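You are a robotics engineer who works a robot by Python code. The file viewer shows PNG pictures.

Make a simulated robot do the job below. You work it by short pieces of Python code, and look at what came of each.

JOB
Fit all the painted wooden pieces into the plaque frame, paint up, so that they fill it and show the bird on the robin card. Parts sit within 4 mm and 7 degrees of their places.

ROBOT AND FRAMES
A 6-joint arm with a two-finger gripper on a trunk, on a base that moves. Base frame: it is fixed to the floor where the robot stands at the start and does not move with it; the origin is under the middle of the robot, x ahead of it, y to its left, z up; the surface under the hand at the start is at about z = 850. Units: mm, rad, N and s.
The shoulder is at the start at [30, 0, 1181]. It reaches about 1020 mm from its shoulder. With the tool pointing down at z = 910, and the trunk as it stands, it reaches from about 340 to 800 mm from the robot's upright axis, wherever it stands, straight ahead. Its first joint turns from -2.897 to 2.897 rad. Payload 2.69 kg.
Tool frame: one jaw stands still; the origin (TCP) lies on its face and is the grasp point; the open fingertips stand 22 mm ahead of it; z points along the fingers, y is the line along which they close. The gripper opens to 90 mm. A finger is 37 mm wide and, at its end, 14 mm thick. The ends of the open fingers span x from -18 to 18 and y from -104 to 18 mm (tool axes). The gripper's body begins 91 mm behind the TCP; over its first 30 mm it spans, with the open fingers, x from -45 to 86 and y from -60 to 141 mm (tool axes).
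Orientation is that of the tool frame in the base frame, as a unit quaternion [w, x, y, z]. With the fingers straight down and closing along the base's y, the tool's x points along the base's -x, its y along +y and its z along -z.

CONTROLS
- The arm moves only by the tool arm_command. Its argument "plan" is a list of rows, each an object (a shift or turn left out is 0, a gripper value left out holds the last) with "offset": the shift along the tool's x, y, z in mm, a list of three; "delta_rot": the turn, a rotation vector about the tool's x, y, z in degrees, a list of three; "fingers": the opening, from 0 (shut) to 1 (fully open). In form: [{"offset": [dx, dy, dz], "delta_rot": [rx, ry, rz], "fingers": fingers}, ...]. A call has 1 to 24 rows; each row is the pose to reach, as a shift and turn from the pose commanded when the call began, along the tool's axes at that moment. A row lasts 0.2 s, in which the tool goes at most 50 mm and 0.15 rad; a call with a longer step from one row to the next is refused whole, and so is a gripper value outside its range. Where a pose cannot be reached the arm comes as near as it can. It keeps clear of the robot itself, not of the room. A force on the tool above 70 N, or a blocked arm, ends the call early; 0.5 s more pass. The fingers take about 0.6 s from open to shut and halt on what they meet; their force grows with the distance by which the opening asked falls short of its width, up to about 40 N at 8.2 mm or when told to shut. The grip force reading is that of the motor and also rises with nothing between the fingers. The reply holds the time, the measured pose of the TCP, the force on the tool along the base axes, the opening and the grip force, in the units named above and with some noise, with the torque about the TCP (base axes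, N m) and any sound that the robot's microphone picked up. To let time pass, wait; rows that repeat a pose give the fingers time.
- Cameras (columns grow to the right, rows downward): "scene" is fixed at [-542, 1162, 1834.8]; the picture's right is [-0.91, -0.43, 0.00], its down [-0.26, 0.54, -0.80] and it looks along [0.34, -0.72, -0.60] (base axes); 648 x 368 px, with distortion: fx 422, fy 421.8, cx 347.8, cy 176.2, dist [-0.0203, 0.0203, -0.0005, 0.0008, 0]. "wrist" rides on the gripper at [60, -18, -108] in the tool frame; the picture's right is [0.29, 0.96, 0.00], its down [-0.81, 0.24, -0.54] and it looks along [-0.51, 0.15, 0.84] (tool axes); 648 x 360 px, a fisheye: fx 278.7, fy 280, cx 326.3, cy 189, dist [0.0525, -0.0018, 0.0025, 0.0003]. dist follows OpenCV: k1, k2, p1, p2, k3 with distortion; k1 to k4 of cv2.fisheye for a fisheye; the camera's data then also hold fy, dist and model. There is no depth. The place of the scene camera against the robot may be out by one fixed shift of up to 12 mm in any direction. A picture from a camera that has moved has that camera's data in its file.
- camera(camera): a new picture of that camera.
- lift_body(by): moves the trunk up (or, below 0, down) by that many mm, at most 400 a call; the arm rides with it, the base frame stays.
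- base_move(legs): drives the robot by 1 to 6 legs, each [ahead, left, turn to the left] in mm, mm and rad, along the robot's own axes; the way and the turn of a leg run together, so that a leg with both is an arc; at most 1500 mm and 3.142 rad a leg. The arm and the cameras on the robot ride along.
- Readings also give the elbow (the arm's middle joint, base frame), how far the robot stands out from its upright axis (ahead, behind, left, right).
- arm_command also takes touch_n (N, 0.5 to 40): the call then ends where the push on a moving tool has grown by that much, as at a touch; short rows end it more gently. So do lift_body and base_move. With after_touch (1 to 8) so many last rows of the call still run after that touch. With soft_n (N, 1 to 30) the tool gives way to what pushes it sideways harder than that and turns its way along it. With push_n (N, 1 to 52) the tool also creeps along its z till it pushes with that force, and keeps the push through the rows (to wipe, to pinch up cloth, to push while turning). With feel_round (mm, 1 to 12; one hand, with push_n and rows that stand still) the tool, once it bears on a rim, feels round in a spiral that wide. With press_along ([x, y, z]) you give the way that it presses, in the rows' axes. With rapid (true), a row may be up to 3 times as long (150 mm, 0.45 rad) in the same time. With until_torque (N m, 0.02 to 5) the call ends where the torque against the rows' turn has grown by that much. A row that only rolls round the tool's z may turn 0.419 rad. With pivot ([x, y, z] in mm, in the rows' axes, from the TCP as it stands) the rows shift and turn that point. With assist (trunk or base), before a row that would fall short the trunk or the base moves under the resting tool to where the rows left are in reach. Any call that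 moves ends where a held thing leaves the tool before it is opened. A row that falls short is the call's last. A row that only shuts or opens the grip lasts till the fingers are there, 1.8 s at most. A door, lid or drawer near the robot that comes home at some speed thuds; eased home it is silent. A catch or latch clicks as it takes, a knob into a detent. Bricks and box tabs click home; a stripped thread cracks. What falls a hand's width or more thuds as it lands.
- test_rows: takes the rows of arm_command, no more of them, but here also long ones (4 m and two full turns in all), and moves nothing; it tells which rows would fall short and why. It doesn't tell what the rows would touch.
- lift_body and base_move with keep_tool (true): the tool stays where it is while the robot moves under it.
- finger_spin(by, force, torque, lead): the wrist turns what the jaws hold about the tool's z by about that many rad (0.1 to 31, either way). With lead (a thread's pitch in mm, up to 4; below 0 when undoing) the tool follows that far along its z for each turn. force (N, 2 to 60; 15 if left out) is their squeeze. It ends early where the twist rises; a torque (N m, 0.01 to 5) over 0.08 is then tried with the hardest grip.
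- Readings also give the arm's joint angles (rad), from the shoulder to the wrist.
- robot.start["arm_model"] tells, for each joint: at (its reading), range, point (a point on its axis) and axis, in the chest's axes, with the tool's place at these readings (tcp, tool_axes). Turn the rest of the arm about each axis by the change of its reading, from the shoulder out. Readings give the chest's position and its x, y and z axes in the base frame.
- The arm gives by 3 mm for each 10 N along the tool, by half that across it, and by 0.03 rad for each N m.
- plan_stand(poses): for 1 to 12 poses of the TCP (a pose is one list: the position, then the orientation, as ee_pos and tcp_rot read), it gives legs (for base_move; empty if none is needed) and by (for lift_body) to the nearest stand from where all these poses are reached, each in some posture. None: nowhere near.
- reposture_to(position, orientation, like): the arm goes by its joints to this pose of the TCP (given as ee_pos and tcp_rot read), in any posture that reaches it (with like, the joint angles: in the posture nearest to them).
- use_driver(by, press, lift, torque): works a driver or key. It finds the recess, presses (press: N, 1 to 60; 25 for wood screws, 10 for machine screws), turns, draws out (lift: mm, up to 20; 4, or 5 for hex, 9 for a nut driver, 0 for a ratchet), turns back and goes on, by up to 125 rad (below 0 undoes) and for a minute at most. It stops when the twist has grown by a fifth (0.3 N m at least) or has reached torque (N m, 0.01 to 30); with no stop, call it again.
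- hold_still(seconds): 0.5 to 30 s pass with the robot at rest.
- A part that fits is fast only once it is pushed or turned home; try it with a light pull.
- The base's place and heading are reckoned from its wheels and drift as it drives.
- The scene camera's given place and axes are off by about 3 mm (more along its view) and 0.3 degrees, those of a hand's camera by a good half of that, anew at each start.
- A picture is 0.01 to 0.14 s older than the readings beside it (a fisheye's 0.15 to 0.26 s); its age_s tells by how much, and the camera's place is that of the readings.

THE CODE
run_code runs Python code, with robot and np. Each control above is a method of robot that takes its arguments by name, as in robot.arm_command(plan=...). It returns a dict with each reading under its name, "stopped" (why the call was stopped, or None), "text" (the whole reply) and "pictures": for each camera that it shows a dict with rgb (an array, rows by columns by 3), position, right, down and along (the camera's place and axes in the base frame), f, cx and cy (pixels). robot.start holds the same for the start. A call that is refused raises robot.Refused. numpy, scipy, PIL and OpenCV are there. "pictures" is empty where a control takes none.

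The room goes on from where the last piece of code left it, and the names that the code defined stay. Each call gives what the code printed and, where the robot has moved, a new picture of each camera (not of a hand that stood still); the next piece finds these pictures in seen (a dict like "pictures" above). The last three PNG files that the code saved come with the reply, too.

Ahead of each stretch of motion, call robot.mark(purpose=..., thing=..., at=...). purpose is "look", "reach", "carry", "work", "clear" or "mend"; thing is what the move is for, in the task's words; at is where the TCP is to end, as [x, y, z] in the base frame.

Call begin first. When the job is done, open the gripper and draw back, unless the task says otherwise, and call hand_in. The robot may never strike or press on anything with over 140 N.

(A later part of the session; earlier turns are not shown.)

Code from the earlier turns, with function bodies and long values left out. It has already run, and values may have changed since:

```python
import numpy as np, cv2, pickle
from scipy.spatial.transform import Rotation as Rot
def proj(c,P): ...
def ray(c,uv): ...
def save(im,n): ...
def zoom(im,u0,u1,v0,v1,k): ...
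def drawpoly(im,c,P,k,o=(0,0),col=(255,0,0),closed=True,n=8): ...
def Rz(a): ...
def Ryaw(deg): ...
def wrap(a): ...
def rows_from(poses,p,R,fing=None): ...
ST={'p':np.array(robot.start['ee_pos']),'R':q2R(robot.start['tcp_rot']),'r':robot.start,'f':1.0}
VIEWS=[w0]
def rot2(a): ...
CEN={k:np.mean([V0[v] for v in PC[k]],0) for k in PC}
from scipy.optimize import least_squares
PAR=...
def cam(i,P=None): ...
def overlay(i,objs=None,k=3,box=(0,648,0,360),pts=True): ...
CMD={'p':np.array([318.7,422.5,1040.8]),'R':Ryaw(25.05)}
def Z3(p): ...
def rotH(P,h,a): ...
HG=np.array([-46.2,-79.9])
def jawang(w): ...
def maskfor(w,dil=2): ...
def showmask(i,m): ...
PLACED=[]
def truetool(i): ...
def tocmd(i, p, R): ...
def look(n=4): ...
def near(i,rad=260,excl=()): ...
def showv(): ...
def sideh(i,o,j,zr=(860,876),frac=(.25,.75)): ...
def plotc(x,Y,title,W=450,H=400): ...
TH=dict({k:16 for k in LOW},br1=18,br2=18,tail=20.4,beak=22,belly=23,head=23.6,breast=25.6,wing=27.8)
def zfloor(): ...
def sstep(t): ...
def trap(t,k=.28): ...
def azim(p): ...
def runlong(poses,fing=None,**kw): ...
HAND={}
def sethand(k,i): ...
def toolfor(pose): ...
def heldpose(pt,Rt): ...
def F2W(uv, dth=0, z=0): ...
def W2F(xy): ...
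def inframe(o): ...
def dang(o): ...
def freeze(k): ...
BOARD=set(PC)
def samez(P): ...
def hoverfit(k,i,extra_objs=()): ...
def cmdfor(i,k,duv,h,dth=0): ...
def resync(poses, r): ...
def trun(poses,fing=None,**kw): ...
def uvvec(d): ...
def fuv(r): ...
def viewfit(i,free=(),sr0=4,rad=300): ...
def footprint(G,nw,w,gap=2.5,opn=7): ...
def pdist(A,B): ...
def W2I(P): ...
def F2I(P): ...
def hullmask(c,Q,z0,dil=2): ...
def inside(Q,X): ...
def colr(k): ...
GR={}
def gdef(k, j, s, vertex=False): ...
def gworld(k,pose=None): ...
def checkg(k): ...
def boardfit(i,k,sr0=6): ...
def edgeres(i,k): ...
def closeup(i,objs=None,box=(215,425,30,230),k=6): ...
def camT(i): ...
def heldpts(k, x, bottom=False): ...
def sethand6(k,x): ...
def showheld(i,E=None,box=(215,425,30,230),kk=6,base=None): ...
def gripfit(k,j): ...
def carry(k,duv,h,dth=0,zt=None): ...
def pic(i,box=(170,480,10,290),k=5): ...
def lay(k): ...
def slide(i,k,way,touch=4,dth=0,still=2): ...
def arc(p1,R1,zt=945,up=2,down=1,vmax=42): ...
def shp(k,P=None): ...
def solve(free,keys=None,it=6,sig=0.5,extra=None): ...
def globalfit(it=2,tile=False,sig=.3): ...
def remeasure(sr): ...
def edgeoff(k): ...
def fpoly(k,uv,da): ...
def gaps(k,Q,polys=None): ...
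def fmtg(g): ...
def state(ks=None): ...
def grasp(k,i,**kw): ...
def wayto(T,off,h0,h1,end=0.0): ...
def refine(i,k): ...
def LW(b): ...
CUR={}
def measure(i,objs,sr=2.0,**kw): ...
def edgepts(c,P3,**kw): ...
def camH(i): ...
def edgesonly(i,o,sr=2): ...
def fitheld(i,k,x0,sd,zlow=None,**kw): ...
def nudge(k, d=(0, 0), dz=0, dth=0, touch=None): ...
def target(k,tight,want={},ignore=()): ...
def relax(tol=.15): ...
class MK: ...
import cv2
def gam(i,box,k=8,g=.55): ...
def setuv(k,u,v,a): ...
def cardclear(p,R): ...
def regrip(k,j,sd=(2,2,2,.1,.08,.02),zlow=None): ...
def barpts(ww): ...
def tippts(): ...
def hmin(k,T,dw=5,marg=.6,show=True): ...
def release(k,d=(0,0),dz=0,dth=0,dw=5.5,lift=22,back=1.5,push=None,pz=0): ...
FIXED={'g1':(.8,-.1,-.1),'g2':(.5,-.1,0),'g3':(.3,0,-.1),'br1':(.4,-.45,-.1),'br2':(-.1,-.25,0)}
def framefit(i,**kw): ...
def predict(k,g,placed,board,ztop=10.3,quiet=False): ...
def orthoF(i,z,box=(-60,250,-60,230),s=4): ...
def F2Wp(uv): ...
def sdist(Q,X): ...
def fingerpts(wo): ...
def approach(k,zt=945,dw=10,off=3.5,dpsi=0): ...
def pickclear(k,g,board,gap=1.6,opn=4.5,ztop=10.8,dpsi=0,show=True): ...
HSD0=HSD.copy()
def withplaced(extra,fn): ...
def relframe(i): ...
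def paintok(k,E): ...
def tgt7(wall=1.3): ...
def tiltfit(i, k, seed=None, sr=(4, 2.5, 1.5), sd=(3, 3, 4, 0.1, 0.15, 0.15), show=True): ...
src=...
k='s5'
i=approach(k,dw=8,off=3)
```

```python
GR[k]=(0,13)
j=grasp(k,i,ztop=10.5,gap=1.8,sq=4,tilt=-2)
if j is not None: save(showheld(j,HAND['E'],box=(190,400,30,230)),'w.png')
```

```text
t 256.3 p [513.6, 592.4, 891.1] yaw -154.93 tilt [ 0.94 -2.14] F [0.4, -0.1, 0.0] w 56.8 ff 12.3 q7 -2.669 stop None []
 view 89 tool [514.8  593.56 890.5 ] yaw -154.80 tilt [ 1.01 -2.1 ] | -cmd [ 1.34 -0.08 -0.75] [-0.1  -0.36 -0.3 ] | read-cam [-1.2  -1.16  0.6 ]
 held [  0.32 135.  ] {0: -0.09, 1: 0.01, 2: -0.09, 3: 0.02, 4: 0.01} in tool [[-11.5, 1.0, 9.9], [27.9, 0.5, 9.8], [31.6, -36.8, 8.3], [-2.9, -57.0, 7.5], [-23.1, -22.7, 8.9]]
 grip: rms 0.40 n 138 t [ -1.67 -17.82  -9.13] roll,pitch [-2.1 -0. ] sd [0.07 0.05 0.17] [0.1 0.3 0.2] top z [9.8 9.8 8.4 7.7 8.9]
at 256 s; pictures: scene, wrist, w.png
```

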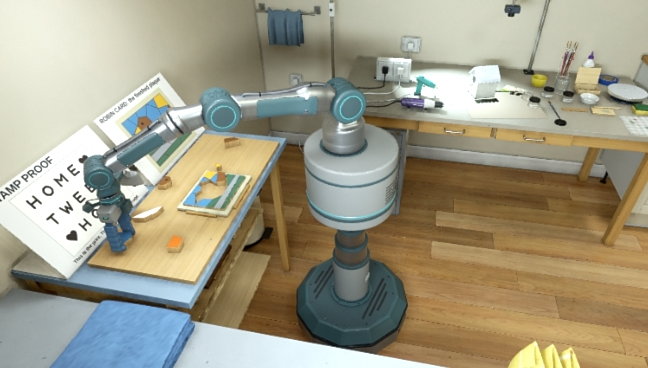

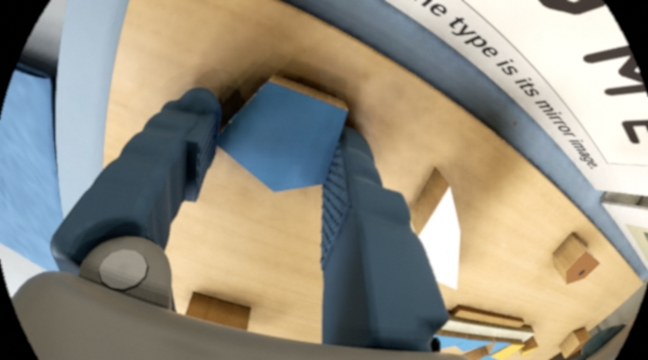

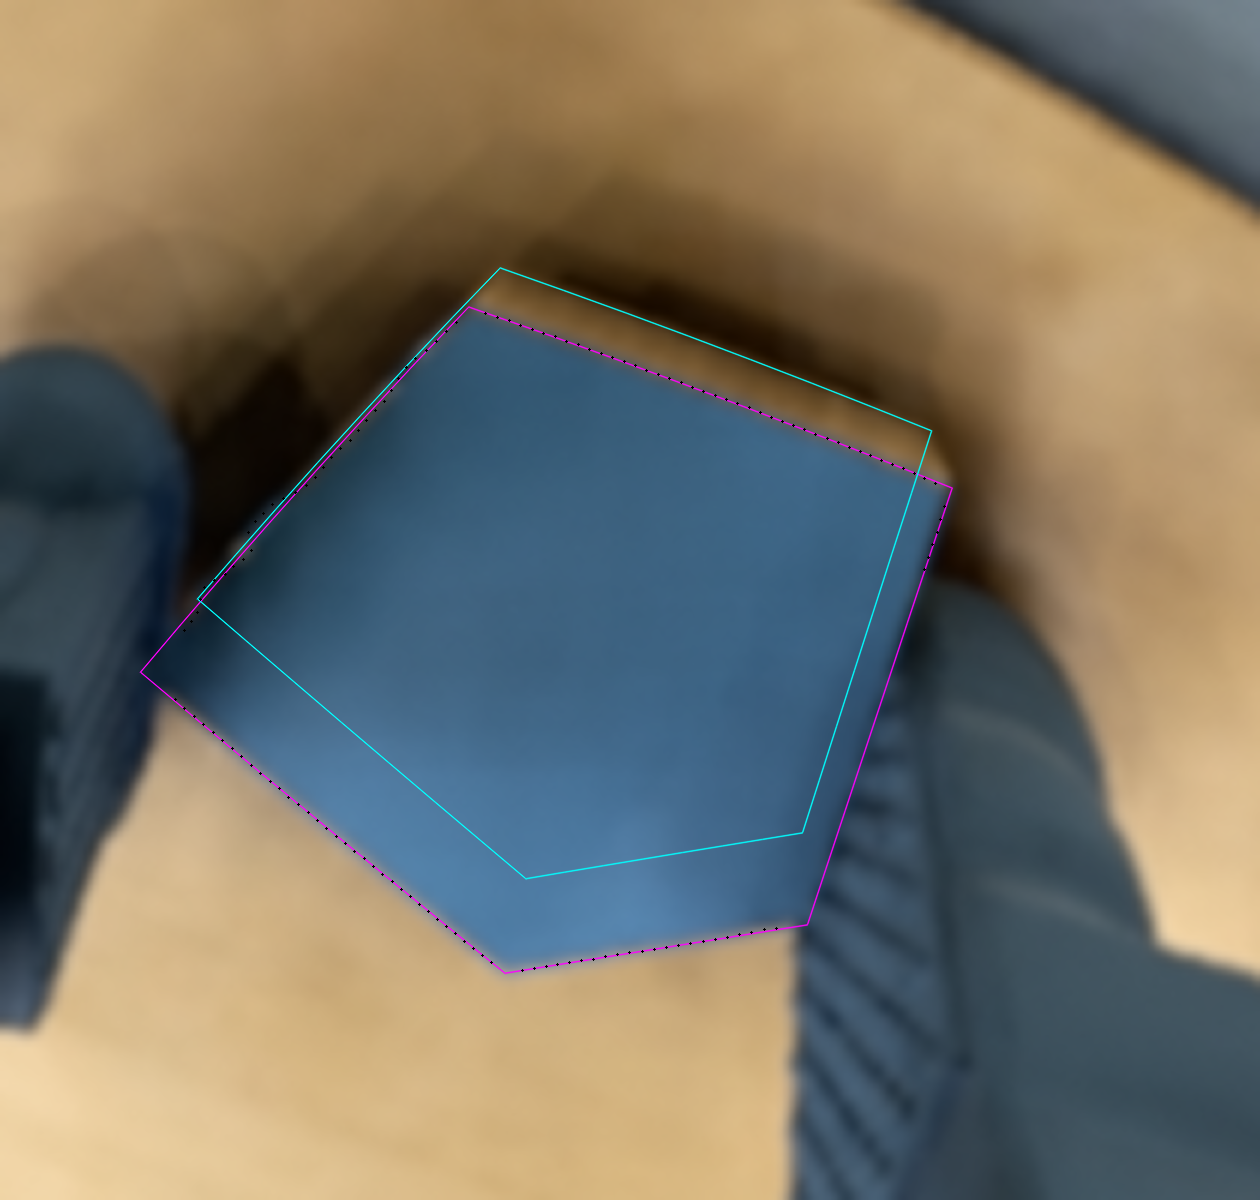

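```python
HSD=HSD0.copy()
T=target(k,[1,2]); off=np.array([-4,-4.5])
i=carry(k,T[:2]+off,22.5,T[2]); pic(i)
T=target(k,[1,2]); hm=hmin(k,T,marg=.5)
for d in[(-2,-2),(-3.5,-4)]: print(d,fmtg(gaps(k,fpoly(k,T[:2]+d,T[2])))); hmin(k,T+[*d,0])
```

```text
target s5 [0.34 2.79 0.03] 1-s7:-0.0/0.1 2-s6:0.0/-0.0 3-s4:1.1/0.6
t 262.1 p [414.0, 303.2, 917.4] yaw 85.22 tilt [ 0.23 -0.25] F [-0.2, -0.5, 0.0] w 56.8 ff 12.0 q7 -0.805 stop None []
 view 90 tool [416.3  301.21 917.66] yaw 85.21 tilt [ 0.27 -0.27] | -cmd [ 1.81 -2.6  -1.72] [-0.27 -0.27 -0.28] | read-cam [-2.3   1.99 -0.26]
 frame fit [  0.41 918.  ] dv [-3.2 -0.1 -0.4] [ 0.27 -0.09 -0.13]
  g1 [ 0.9 -0. ] -0.1°(33); g3 [0.4 0.1] -0.1°(53); g2 [ 0.6 -0. ] 0.0°(45); br1 [ 0.5 -0.4] -0.1°(65); br2 [-0.  -0.2] 0.0°(165); g4 [ 0.5 -0.3] -0.2°(4); g5 [ 1.1 -0.1] 0.0°(58); s1 [0.1 0.1] -0.2°(19); s2 [0.2 2.5] -0.1°(48); s3 [-1.8  2.5] 0.1°(37); s4 [-1.3  2.1] 0.4°(35); s6 [0.9 2.4] -0.3°(32); sun [0.6 2.6] -0.2°(86); s7 [0.5 3.7] 0.2°(4); tail [0.8 3.3] 0.0°(92)
  held s5 rms 0.20 n 103 slip [ 0.15 -0.04 -0.42] roll,pitch [-2.2 -0.4] | underside uv [-1.95 -3.13] ang -0.42 above floor 20.1
  gaps 1-s7:-0.2/-0.3 2-s6:5.8/5.5 3-s4:4.2/3.5
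 target s5 [ 0.47  2.75 -0.02] 1-s7:-0.0/0.0 2-s6:0.0/-0.0 3-s4:1.2/0.7
 hmin moving 8.4 (s6) fixed -0.6 (floor)
(-2, -2) 1-s7:1.0/1.0 2-s6:2.8/2.8 3-s4:1.4/0.9
 hmin moving 8.6 (s6) fixed -0.6 (floor)
(-3.5, -4) 1-s7:1.5/1.6 2-s6:5.3/5.3 3-s4:1.9/1.4
 hmin moving 8.6 (s6) fixed -0.6 (floor)
at 262 s; pictures: scene, wrist, w.png
```

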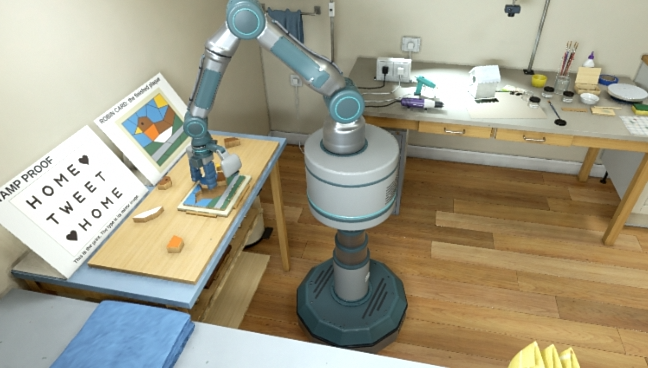

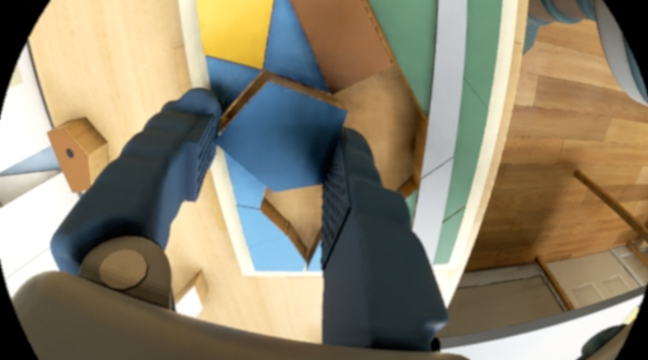

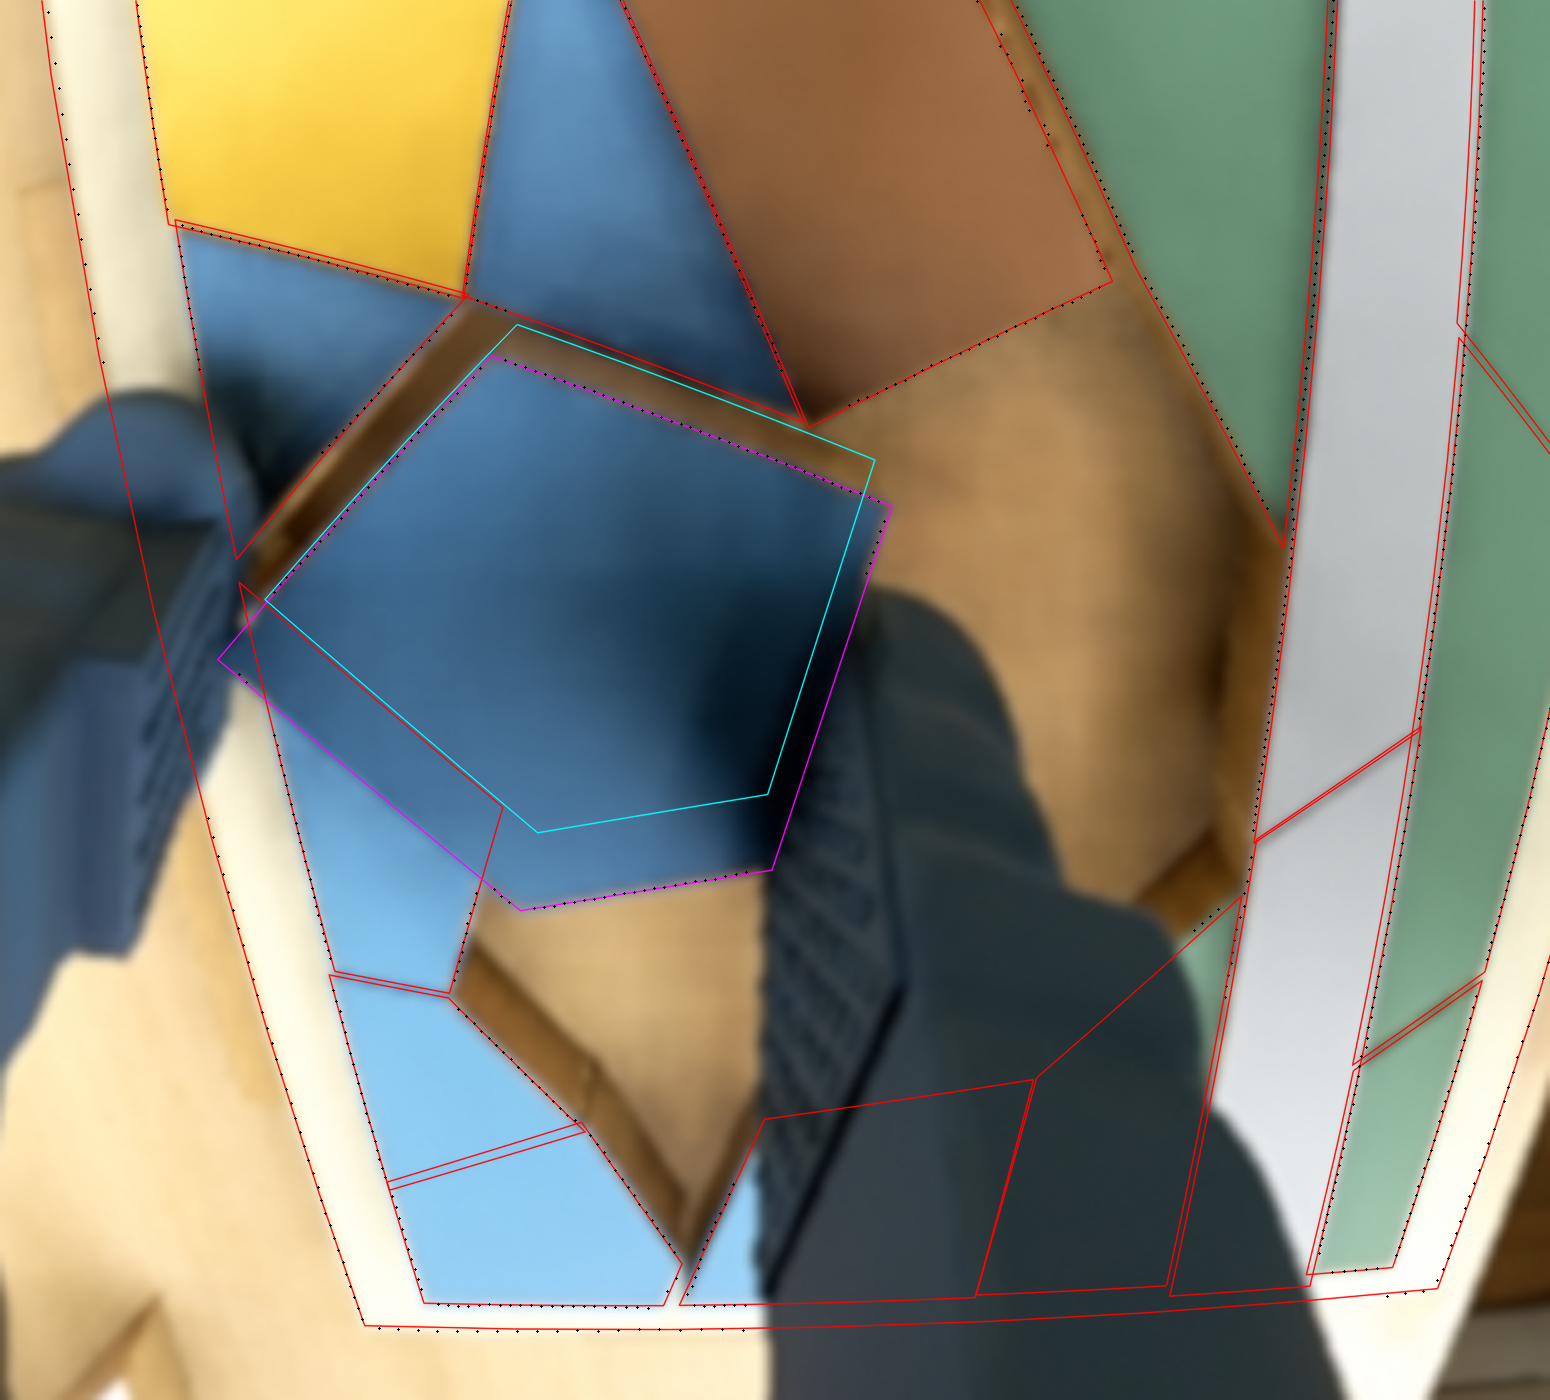

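```python
a=T[2]
way=[((-3.6,-2.8),19.8,a),((-4.2,-2.7),18,a),((-4.2,-2.7),14,a),((-3.8,-2.2),11,a),((-2.2,-.3),9.8,a),((-.6,1.6),9.4,a),((.4,2.8),9.3,a),((.6,3.0),9.3,a)]
i=slide(i,k,way,still=1); pic(i)
```

```text
t 264.2 p [420.1, 301.5, 908.2] yaw 85.70 tilt [-0.49  0.02] F [-0.4, 0.6, 0.3] w 56.8 ff 12.3 q7 -0.852 stop None []
  F uvz [-0.68 -0.24  0.3 ] T [-0.02, -0.02, 0.04]
 view 91 tool [421.69 299.33 907.72] yaw 85.84 tilt [-0.44 -0.08] | -cmd [ 0.59 -3.37 -0.94] [-0.08  0.08 -0.05] | read-cam [-1.59  2.17  0.48]
 frame fit [  0.47 945.  ] dv [-0.3  0.6 -0.2] [ 0.29  0.12 -0.27]
  g1 [ 0.9 -0. ] -0.1°(32); g3 [0.4 0.1] -0.1°(59); g2 [ 0.6 -0. ] 0.0°(45); br1 [ 0.5 -0.4] -0.1°(75); br2 [-0.  -0.2] 0.0°(178); g4 [ 0.5 -0.3] -0.2°(7); g5 [ 1.1 -0.1] 0.0°(64); s1 [0.1 0.1] -0.2°(4); s2 [0.2 2.5] -0.1°(48); s3 [-1.8  2.4] 0.1°(36); s4 [-1.3  2.2] 0.3°(41); s6 [0.9 2.9] -0.3°(11); sun [1.2 2.2] -0.2°(82); tail [0.8 3.3] 0.0°(127)
  held s5 rms 0.27 n 70 slip [-0.1  -0.22  0.25] roll,pitch [-1.7 -0.5] | underside uv [0.93 4.38] ang 0.08 above floor 10.6
  gaps 1-s7:0.2/0.3 2-s6:-1.1/-1.1 3-s4:0.2/-0.2
at 264 s; pictures: scene, wrist, w.png
```

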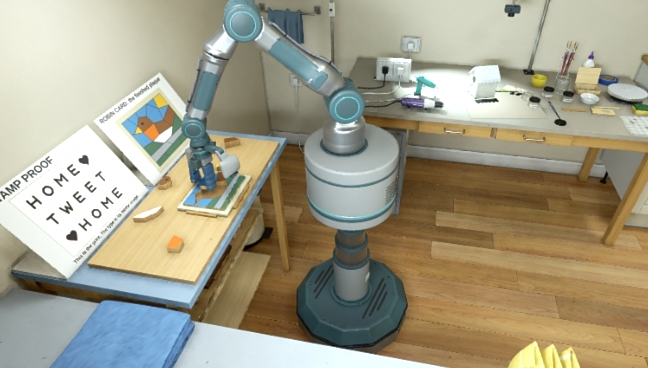

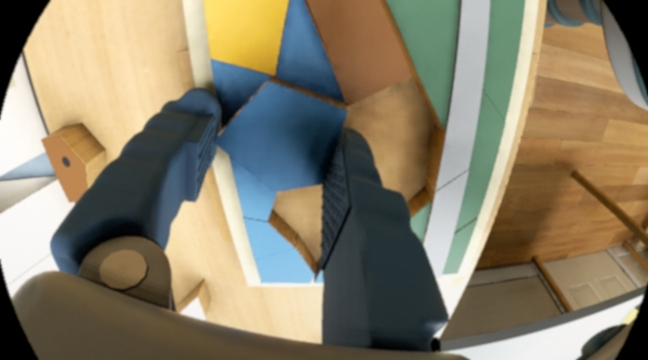

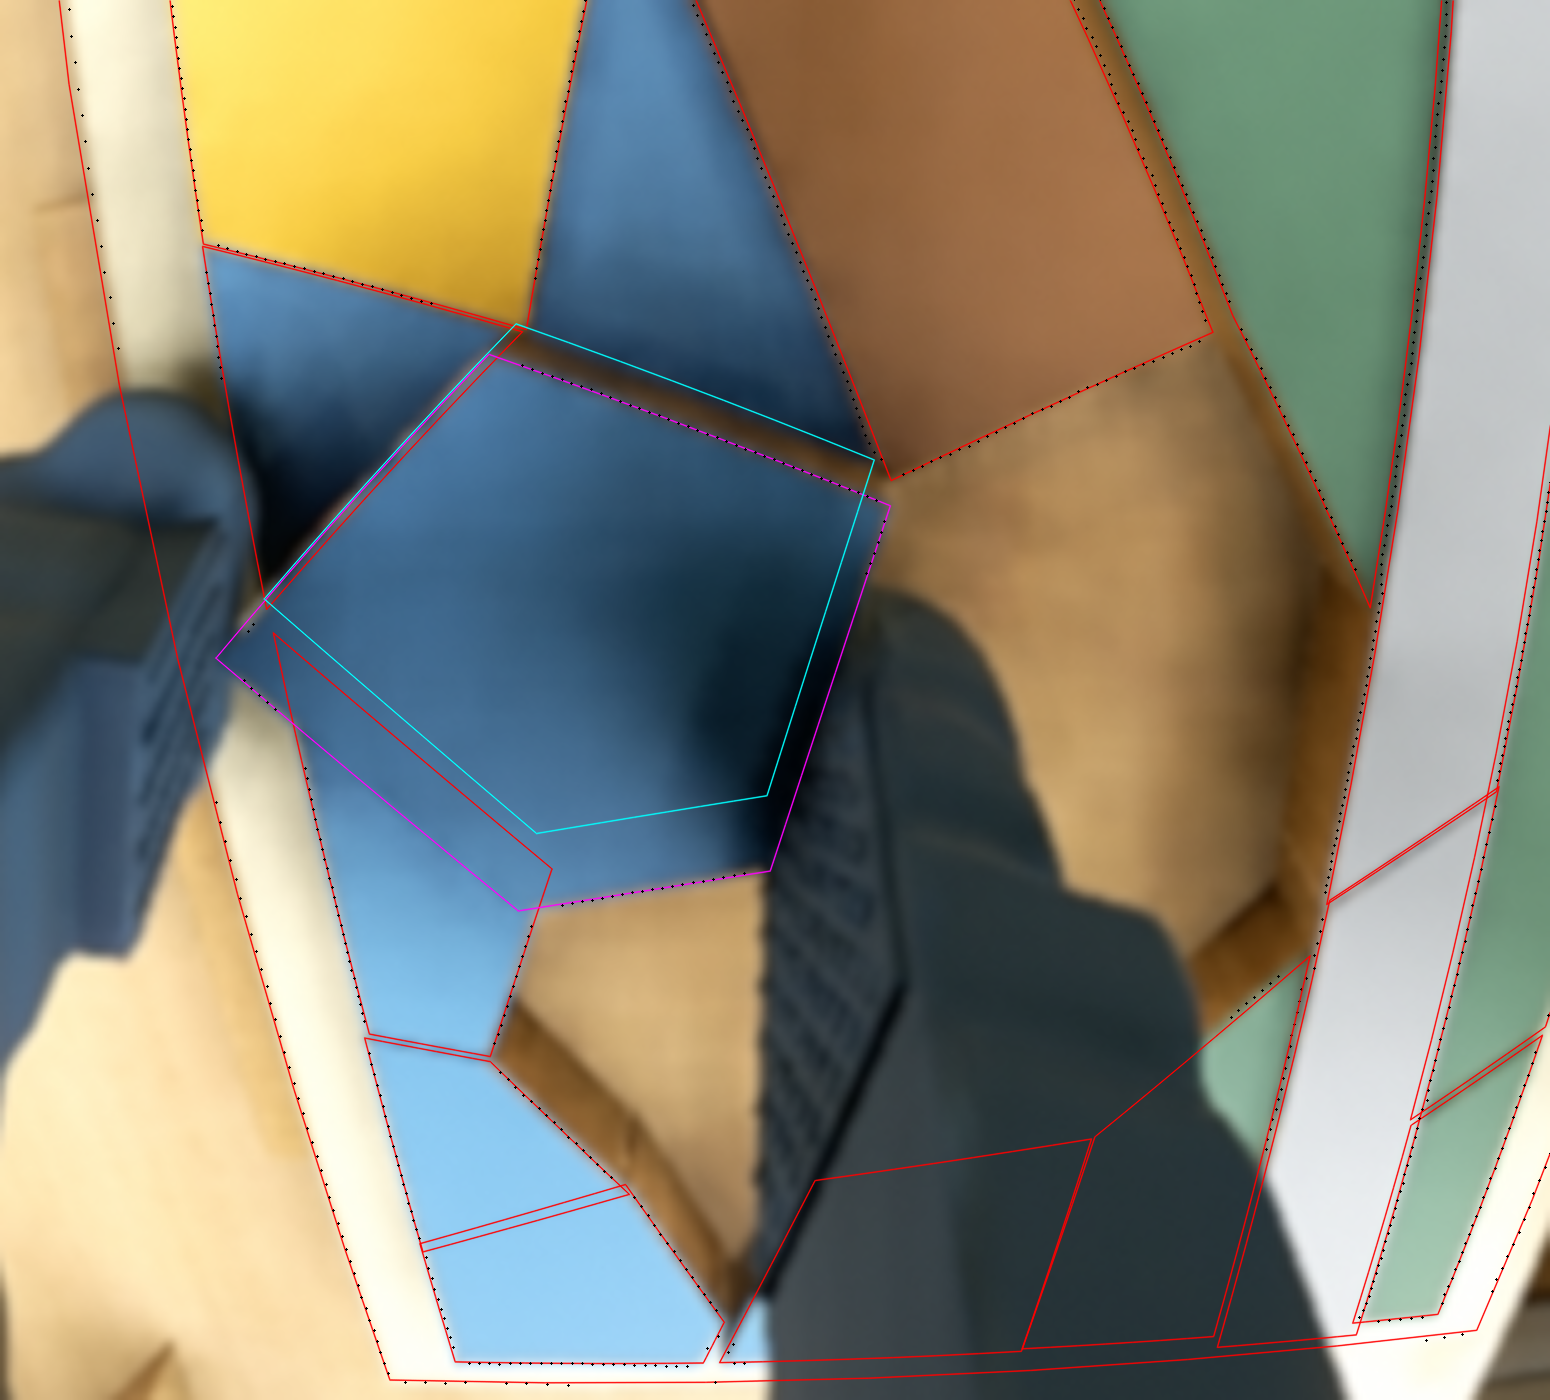

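```python
print(fpoly(k,HAND['uv'],HAND['da'])[:,1].max())
setuv('sun',.8,2.9,-.15); FIXED['sun']=(.8,2.9,-.15); setuv('s6',.6,2.7,-.2); FIXED['s6']=(.6,2.7,-.2); setuv('s7',.5,3.6,.2); FIXED['s7']=(.5,3.6,.2)
HAND['uv']=HAND['uv']-[.4,.8]
i=release(k,(-1.0,-1.9),push=(1.2,2.1)); pic(i); state(['s4','s5'])
```

```text
153.9261017395674
t 266.0 p [420.3, 302.1, 909.1] yaw 85.70 tilt [-0.57 -0.06] F [-1.6, 0.1, 1.3] w 62.1 ff 0.1 q7 -0.848 stop None []
  F uvz [-0.49 -1.53  1.3 ]
t 267.4 p [418.9, 302.0, 931.0] yaw 85.54 tilt [-0.49 -0.14] F [0.3, 0.1, -0.1] w 62.1 ff 0.2 q7 -0.846 stop None []
 view 92 tool [419.31 300.57 928.82] yaw 85.65 tilt [-0.48 -0.19] | -cmd [-0.54 -2.1  -1.85] [-0.2   0.12 -0.24] | read-cam [-0.41  1.43  2.18]
 frame fit [  0.43 928.  ] dv [ 1.1 -1.1  0.1] [0.15 0.   0.05]
  g1 [ 0.9 -0. ] -0.1°(31); g3 [0.4 0.1] -0.1°(53); g2 [ 0.6 -0. ] 0.0°(42); br1 [ 0.5 -0.4] -0.1°(66); br2 [-0.  -0.2] 0.0°(161); g4 [ 0.5 -0.3] -0.2°(5); g5 [ 1.1 -0.1] 0.0°(41); s1 [0.1 0.1] -0.2°(8); s2 [0.2 2.5] -0.1°(47); s3 [-1.9  2.5] 0.1°(34); s4 [-1.5  2.7] 0.3°(51); s6 [0.6 2.7] -0.2°(25); sun [0.8 2.9] -0.2°(86); tail [0.8 3.3] 0.0°(88); s5 [-0.8  2.5] -0.0°(47)
 frame fit [  0.43 928.  ] dv [ 1.  -1.1  0.2] [ 0.15 -0.03  0.05]
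  g1 [ 0.9 -0. ] -0.1°(31); g3 [0.4 0.1] -0.1°(53); g2 [ 0.6 -0. ] 0.0°(42); br1 [ 0.5 -0.4] -0.1°(66); br2 [-0.  -0.2] 0.0°(161); g4 [ 0.5 -0.3] -0.2°(5); g5 [ 1.1 -0.1] 0.0°(43); s1 [0.1 0.1] -0.2°(8); s2 [0.2 2.5] -0.1°(47); s3 [-2.   2.5] 0.1°(34); s4 [-1.7  2.8] 0.2°(51); s6 [0.6 2.7] -0.2°(25); sun [0.8 2.9] -0.2°(86); tail [0.8 3.3] 0.0°(89); s5 [-1.2  2.6] -0.0°(44)
   s4 [-1.7  2.8] 0.2° 1-s5:0.5/0.9 2-wall:-0.4/0.1 3-s3:0.4/0.4
   s5 [-1.2  2.6] -0.0° 1-s7:1.5/1.5 2-s6:1.4/1.3 3-s4:0.9/0.5
at 267 s; pictures: scene, wrist, w.png
```

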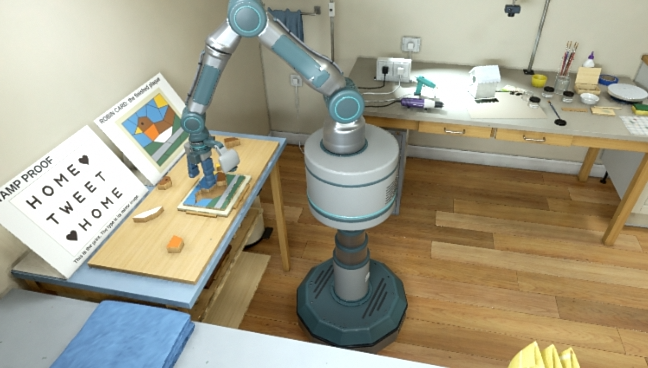

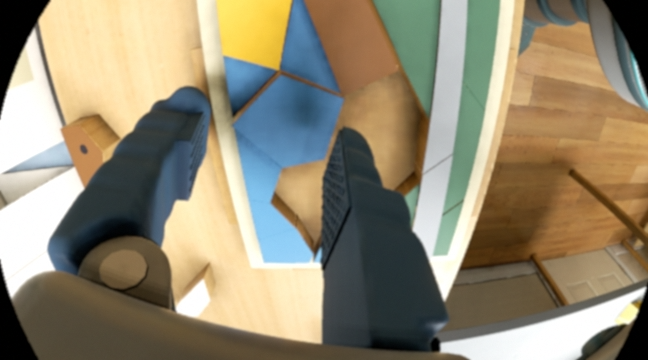

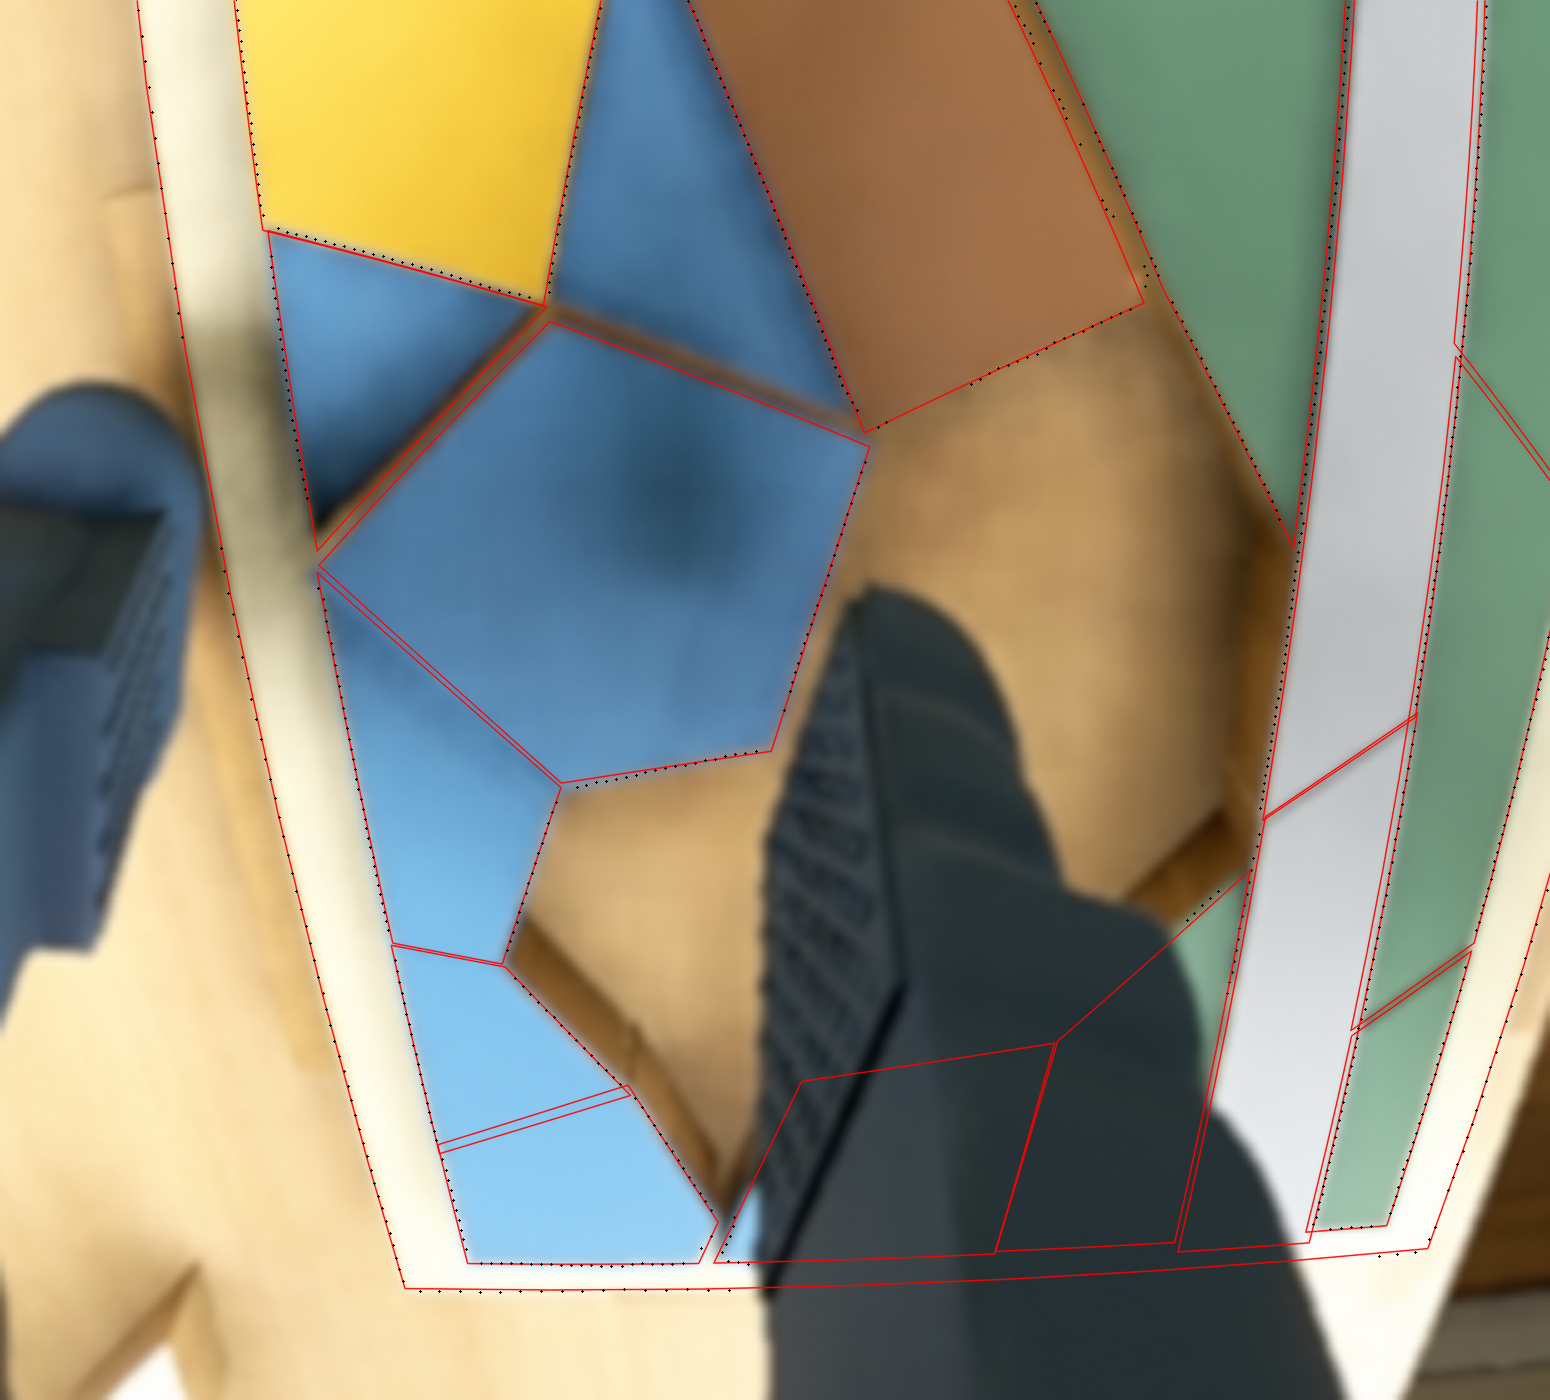

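```python
x=tiltfit(i,'s5',np.array([-1.8,2.6,0]),sd=(3,3,.01,.1,.0001,.0001),show=False)
x=tiltfit(i,'s5',np.array([-1.8,2.6,0]))
save(gam(i,(215,365,50,190),k=9,g=.7),'w2.png')
```

```text
s5 uv [-1.3  2.4] ang 0.4 corner heights over nominal [-0. -0. -0. -0. -0.] rms 0.33 [25 32 31  0 19] sd z 0.0
s5 uv [-1.1  2.3] ang -0.7 corner heights over nominal [-0.9 -1.5  3.5  6.8  2.5] rms 0.17 [26 32 33  4 19] sd z 0.3
at 267 s; pictures: w.png, w2.png
```

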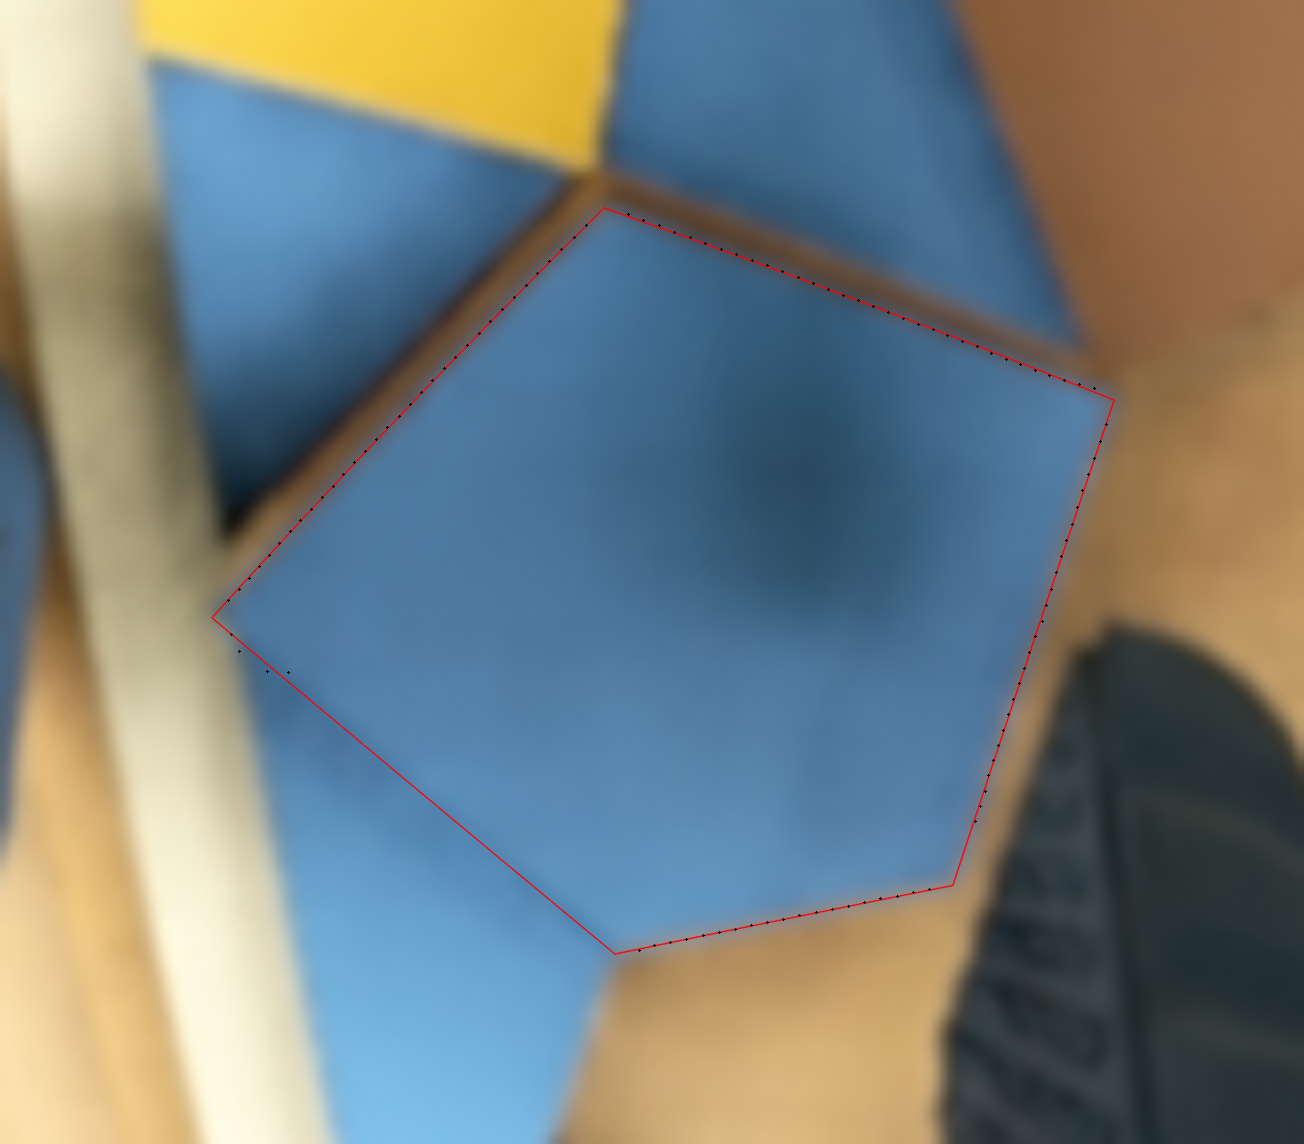

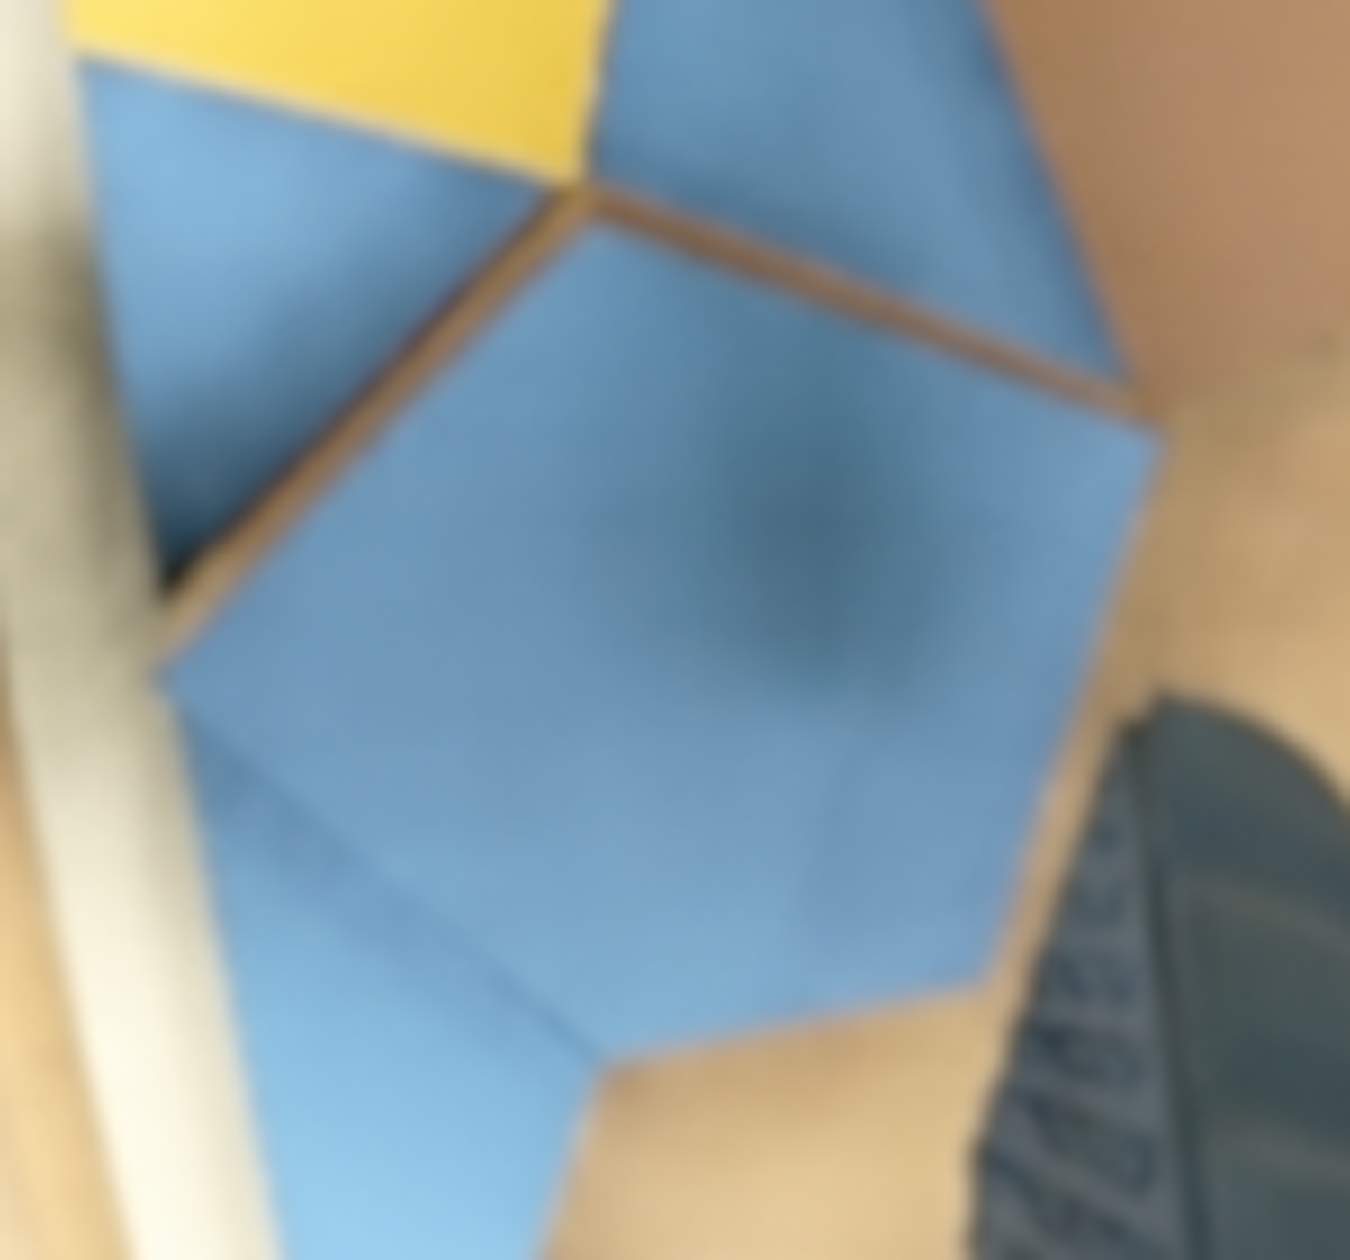

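```python
L=shp('s5'); Q=np.c_[L,np.zeros(len(L))]@(Rot.from_rotvec([x[4],x[5],0]).as_matrix()@Rz(x[3])).T+x[:3]
nz=Rot.from_rotvec([x[4],x[5],0]).as_matrix()[:,2]; Qb=Q-16*nz
pt,Rt=truetool(i); print(((Q-pt)@Rt).round(1)); print('bottom uv',W2F(Qb[:,:2]).round(1),(Qb[:,2]-zfloor()).round(1))
w=ST['r']['width']; print(w,rotH(np.array([0,-45.5,11.2]),HG,jawang(w)), pt[2]-zfloor(), rot2(PAR['fr'][2]).T@Rt[:2,1])
for ii in(91,): print(truetool(ii)[0][2]-zfloor())
```

```text
[[-14.2   1.3  42.9]
 [ 25.1   1.4  43.6]
 [ 29.4 -35.6  38.4]
 [ -4.7 -56.1  34.8]
 [-25.5 -22.4  39.3]]
bottom uv [[ 90.3 102. ]
 [127.7  89.5]
 [143.4 123.2]
 [117.5 153.5]
 [ 87.2 128. ]] [-0.7 -1.3  3.6  6.9  2.7]
62.1 [  0.   -71.84   7.52] 58.080450092254864 [-0.32 -0.95]
36.83360574934966
at 267 s; pictures: none, as the robot has not moved
```

View /workdir/runs/start0/lay.png

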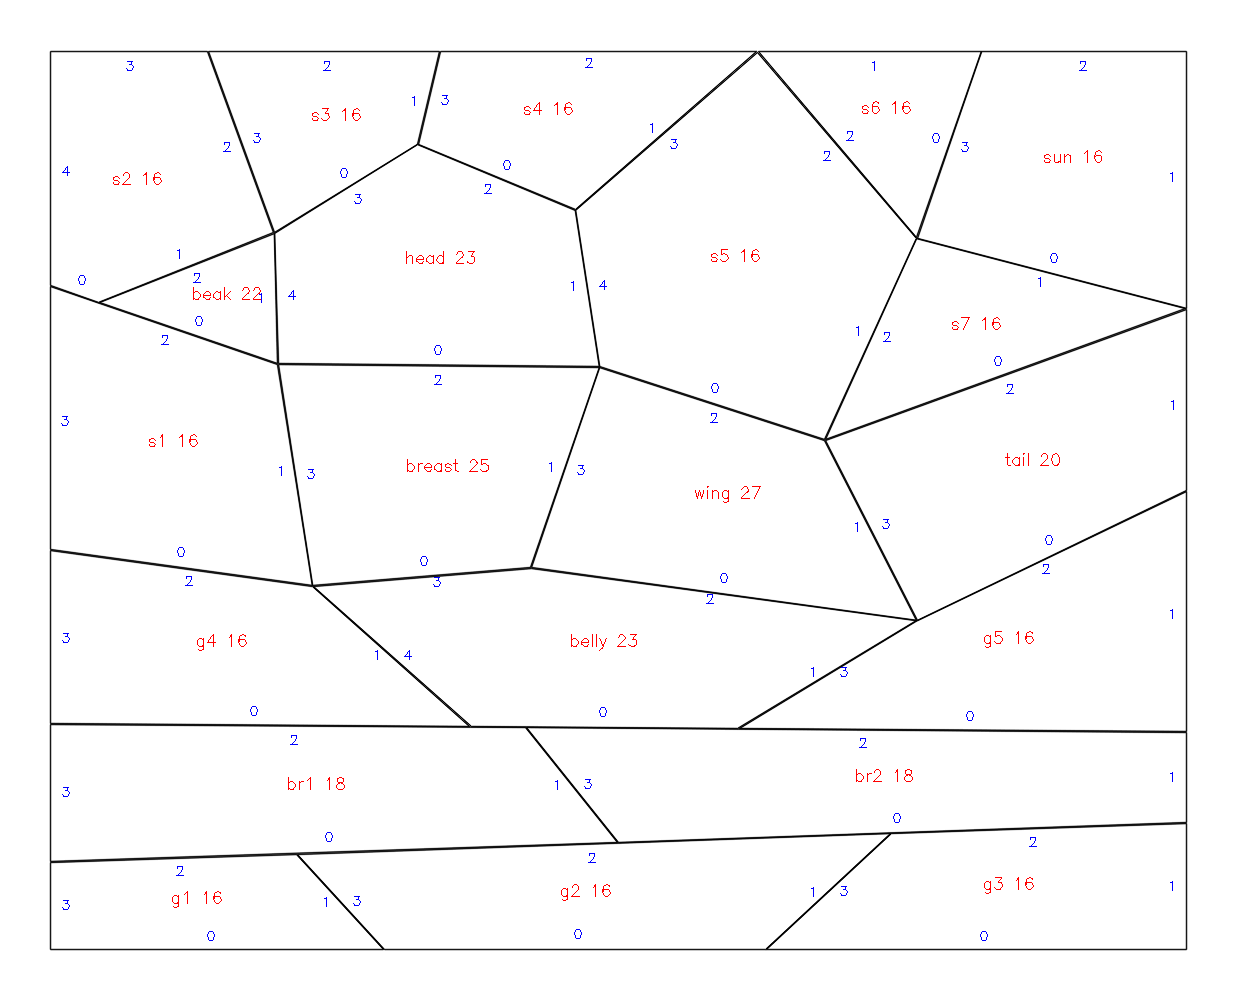

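```python
import inspect
save(zoom(cam(92)['rgb'],120,560,0,320,3),'w.png')
```

```text
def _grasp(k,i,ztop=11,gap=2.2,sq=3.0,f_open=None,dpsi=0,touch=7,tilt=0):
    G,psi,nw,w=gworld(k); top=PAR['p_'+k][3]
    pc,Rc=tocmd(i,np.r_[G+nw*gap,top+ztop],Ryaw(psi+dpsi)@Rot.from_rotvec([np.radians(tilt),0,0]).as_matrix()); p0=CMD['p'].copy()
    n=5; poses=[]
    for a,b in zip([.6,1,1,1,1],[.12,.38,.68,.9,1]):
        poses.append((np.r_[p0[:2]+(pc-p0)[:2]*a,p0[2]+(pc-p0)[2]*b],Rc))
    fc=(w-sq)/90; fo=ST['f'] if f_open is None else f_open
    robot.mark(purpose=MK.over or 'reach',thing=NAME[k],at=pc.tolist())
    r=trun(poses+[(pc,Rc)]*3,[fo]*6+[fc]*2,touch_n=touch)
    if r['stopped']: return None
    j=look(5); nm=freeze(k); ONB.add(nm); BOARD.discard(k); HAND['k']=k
at 267 s; pictures: w.png
```

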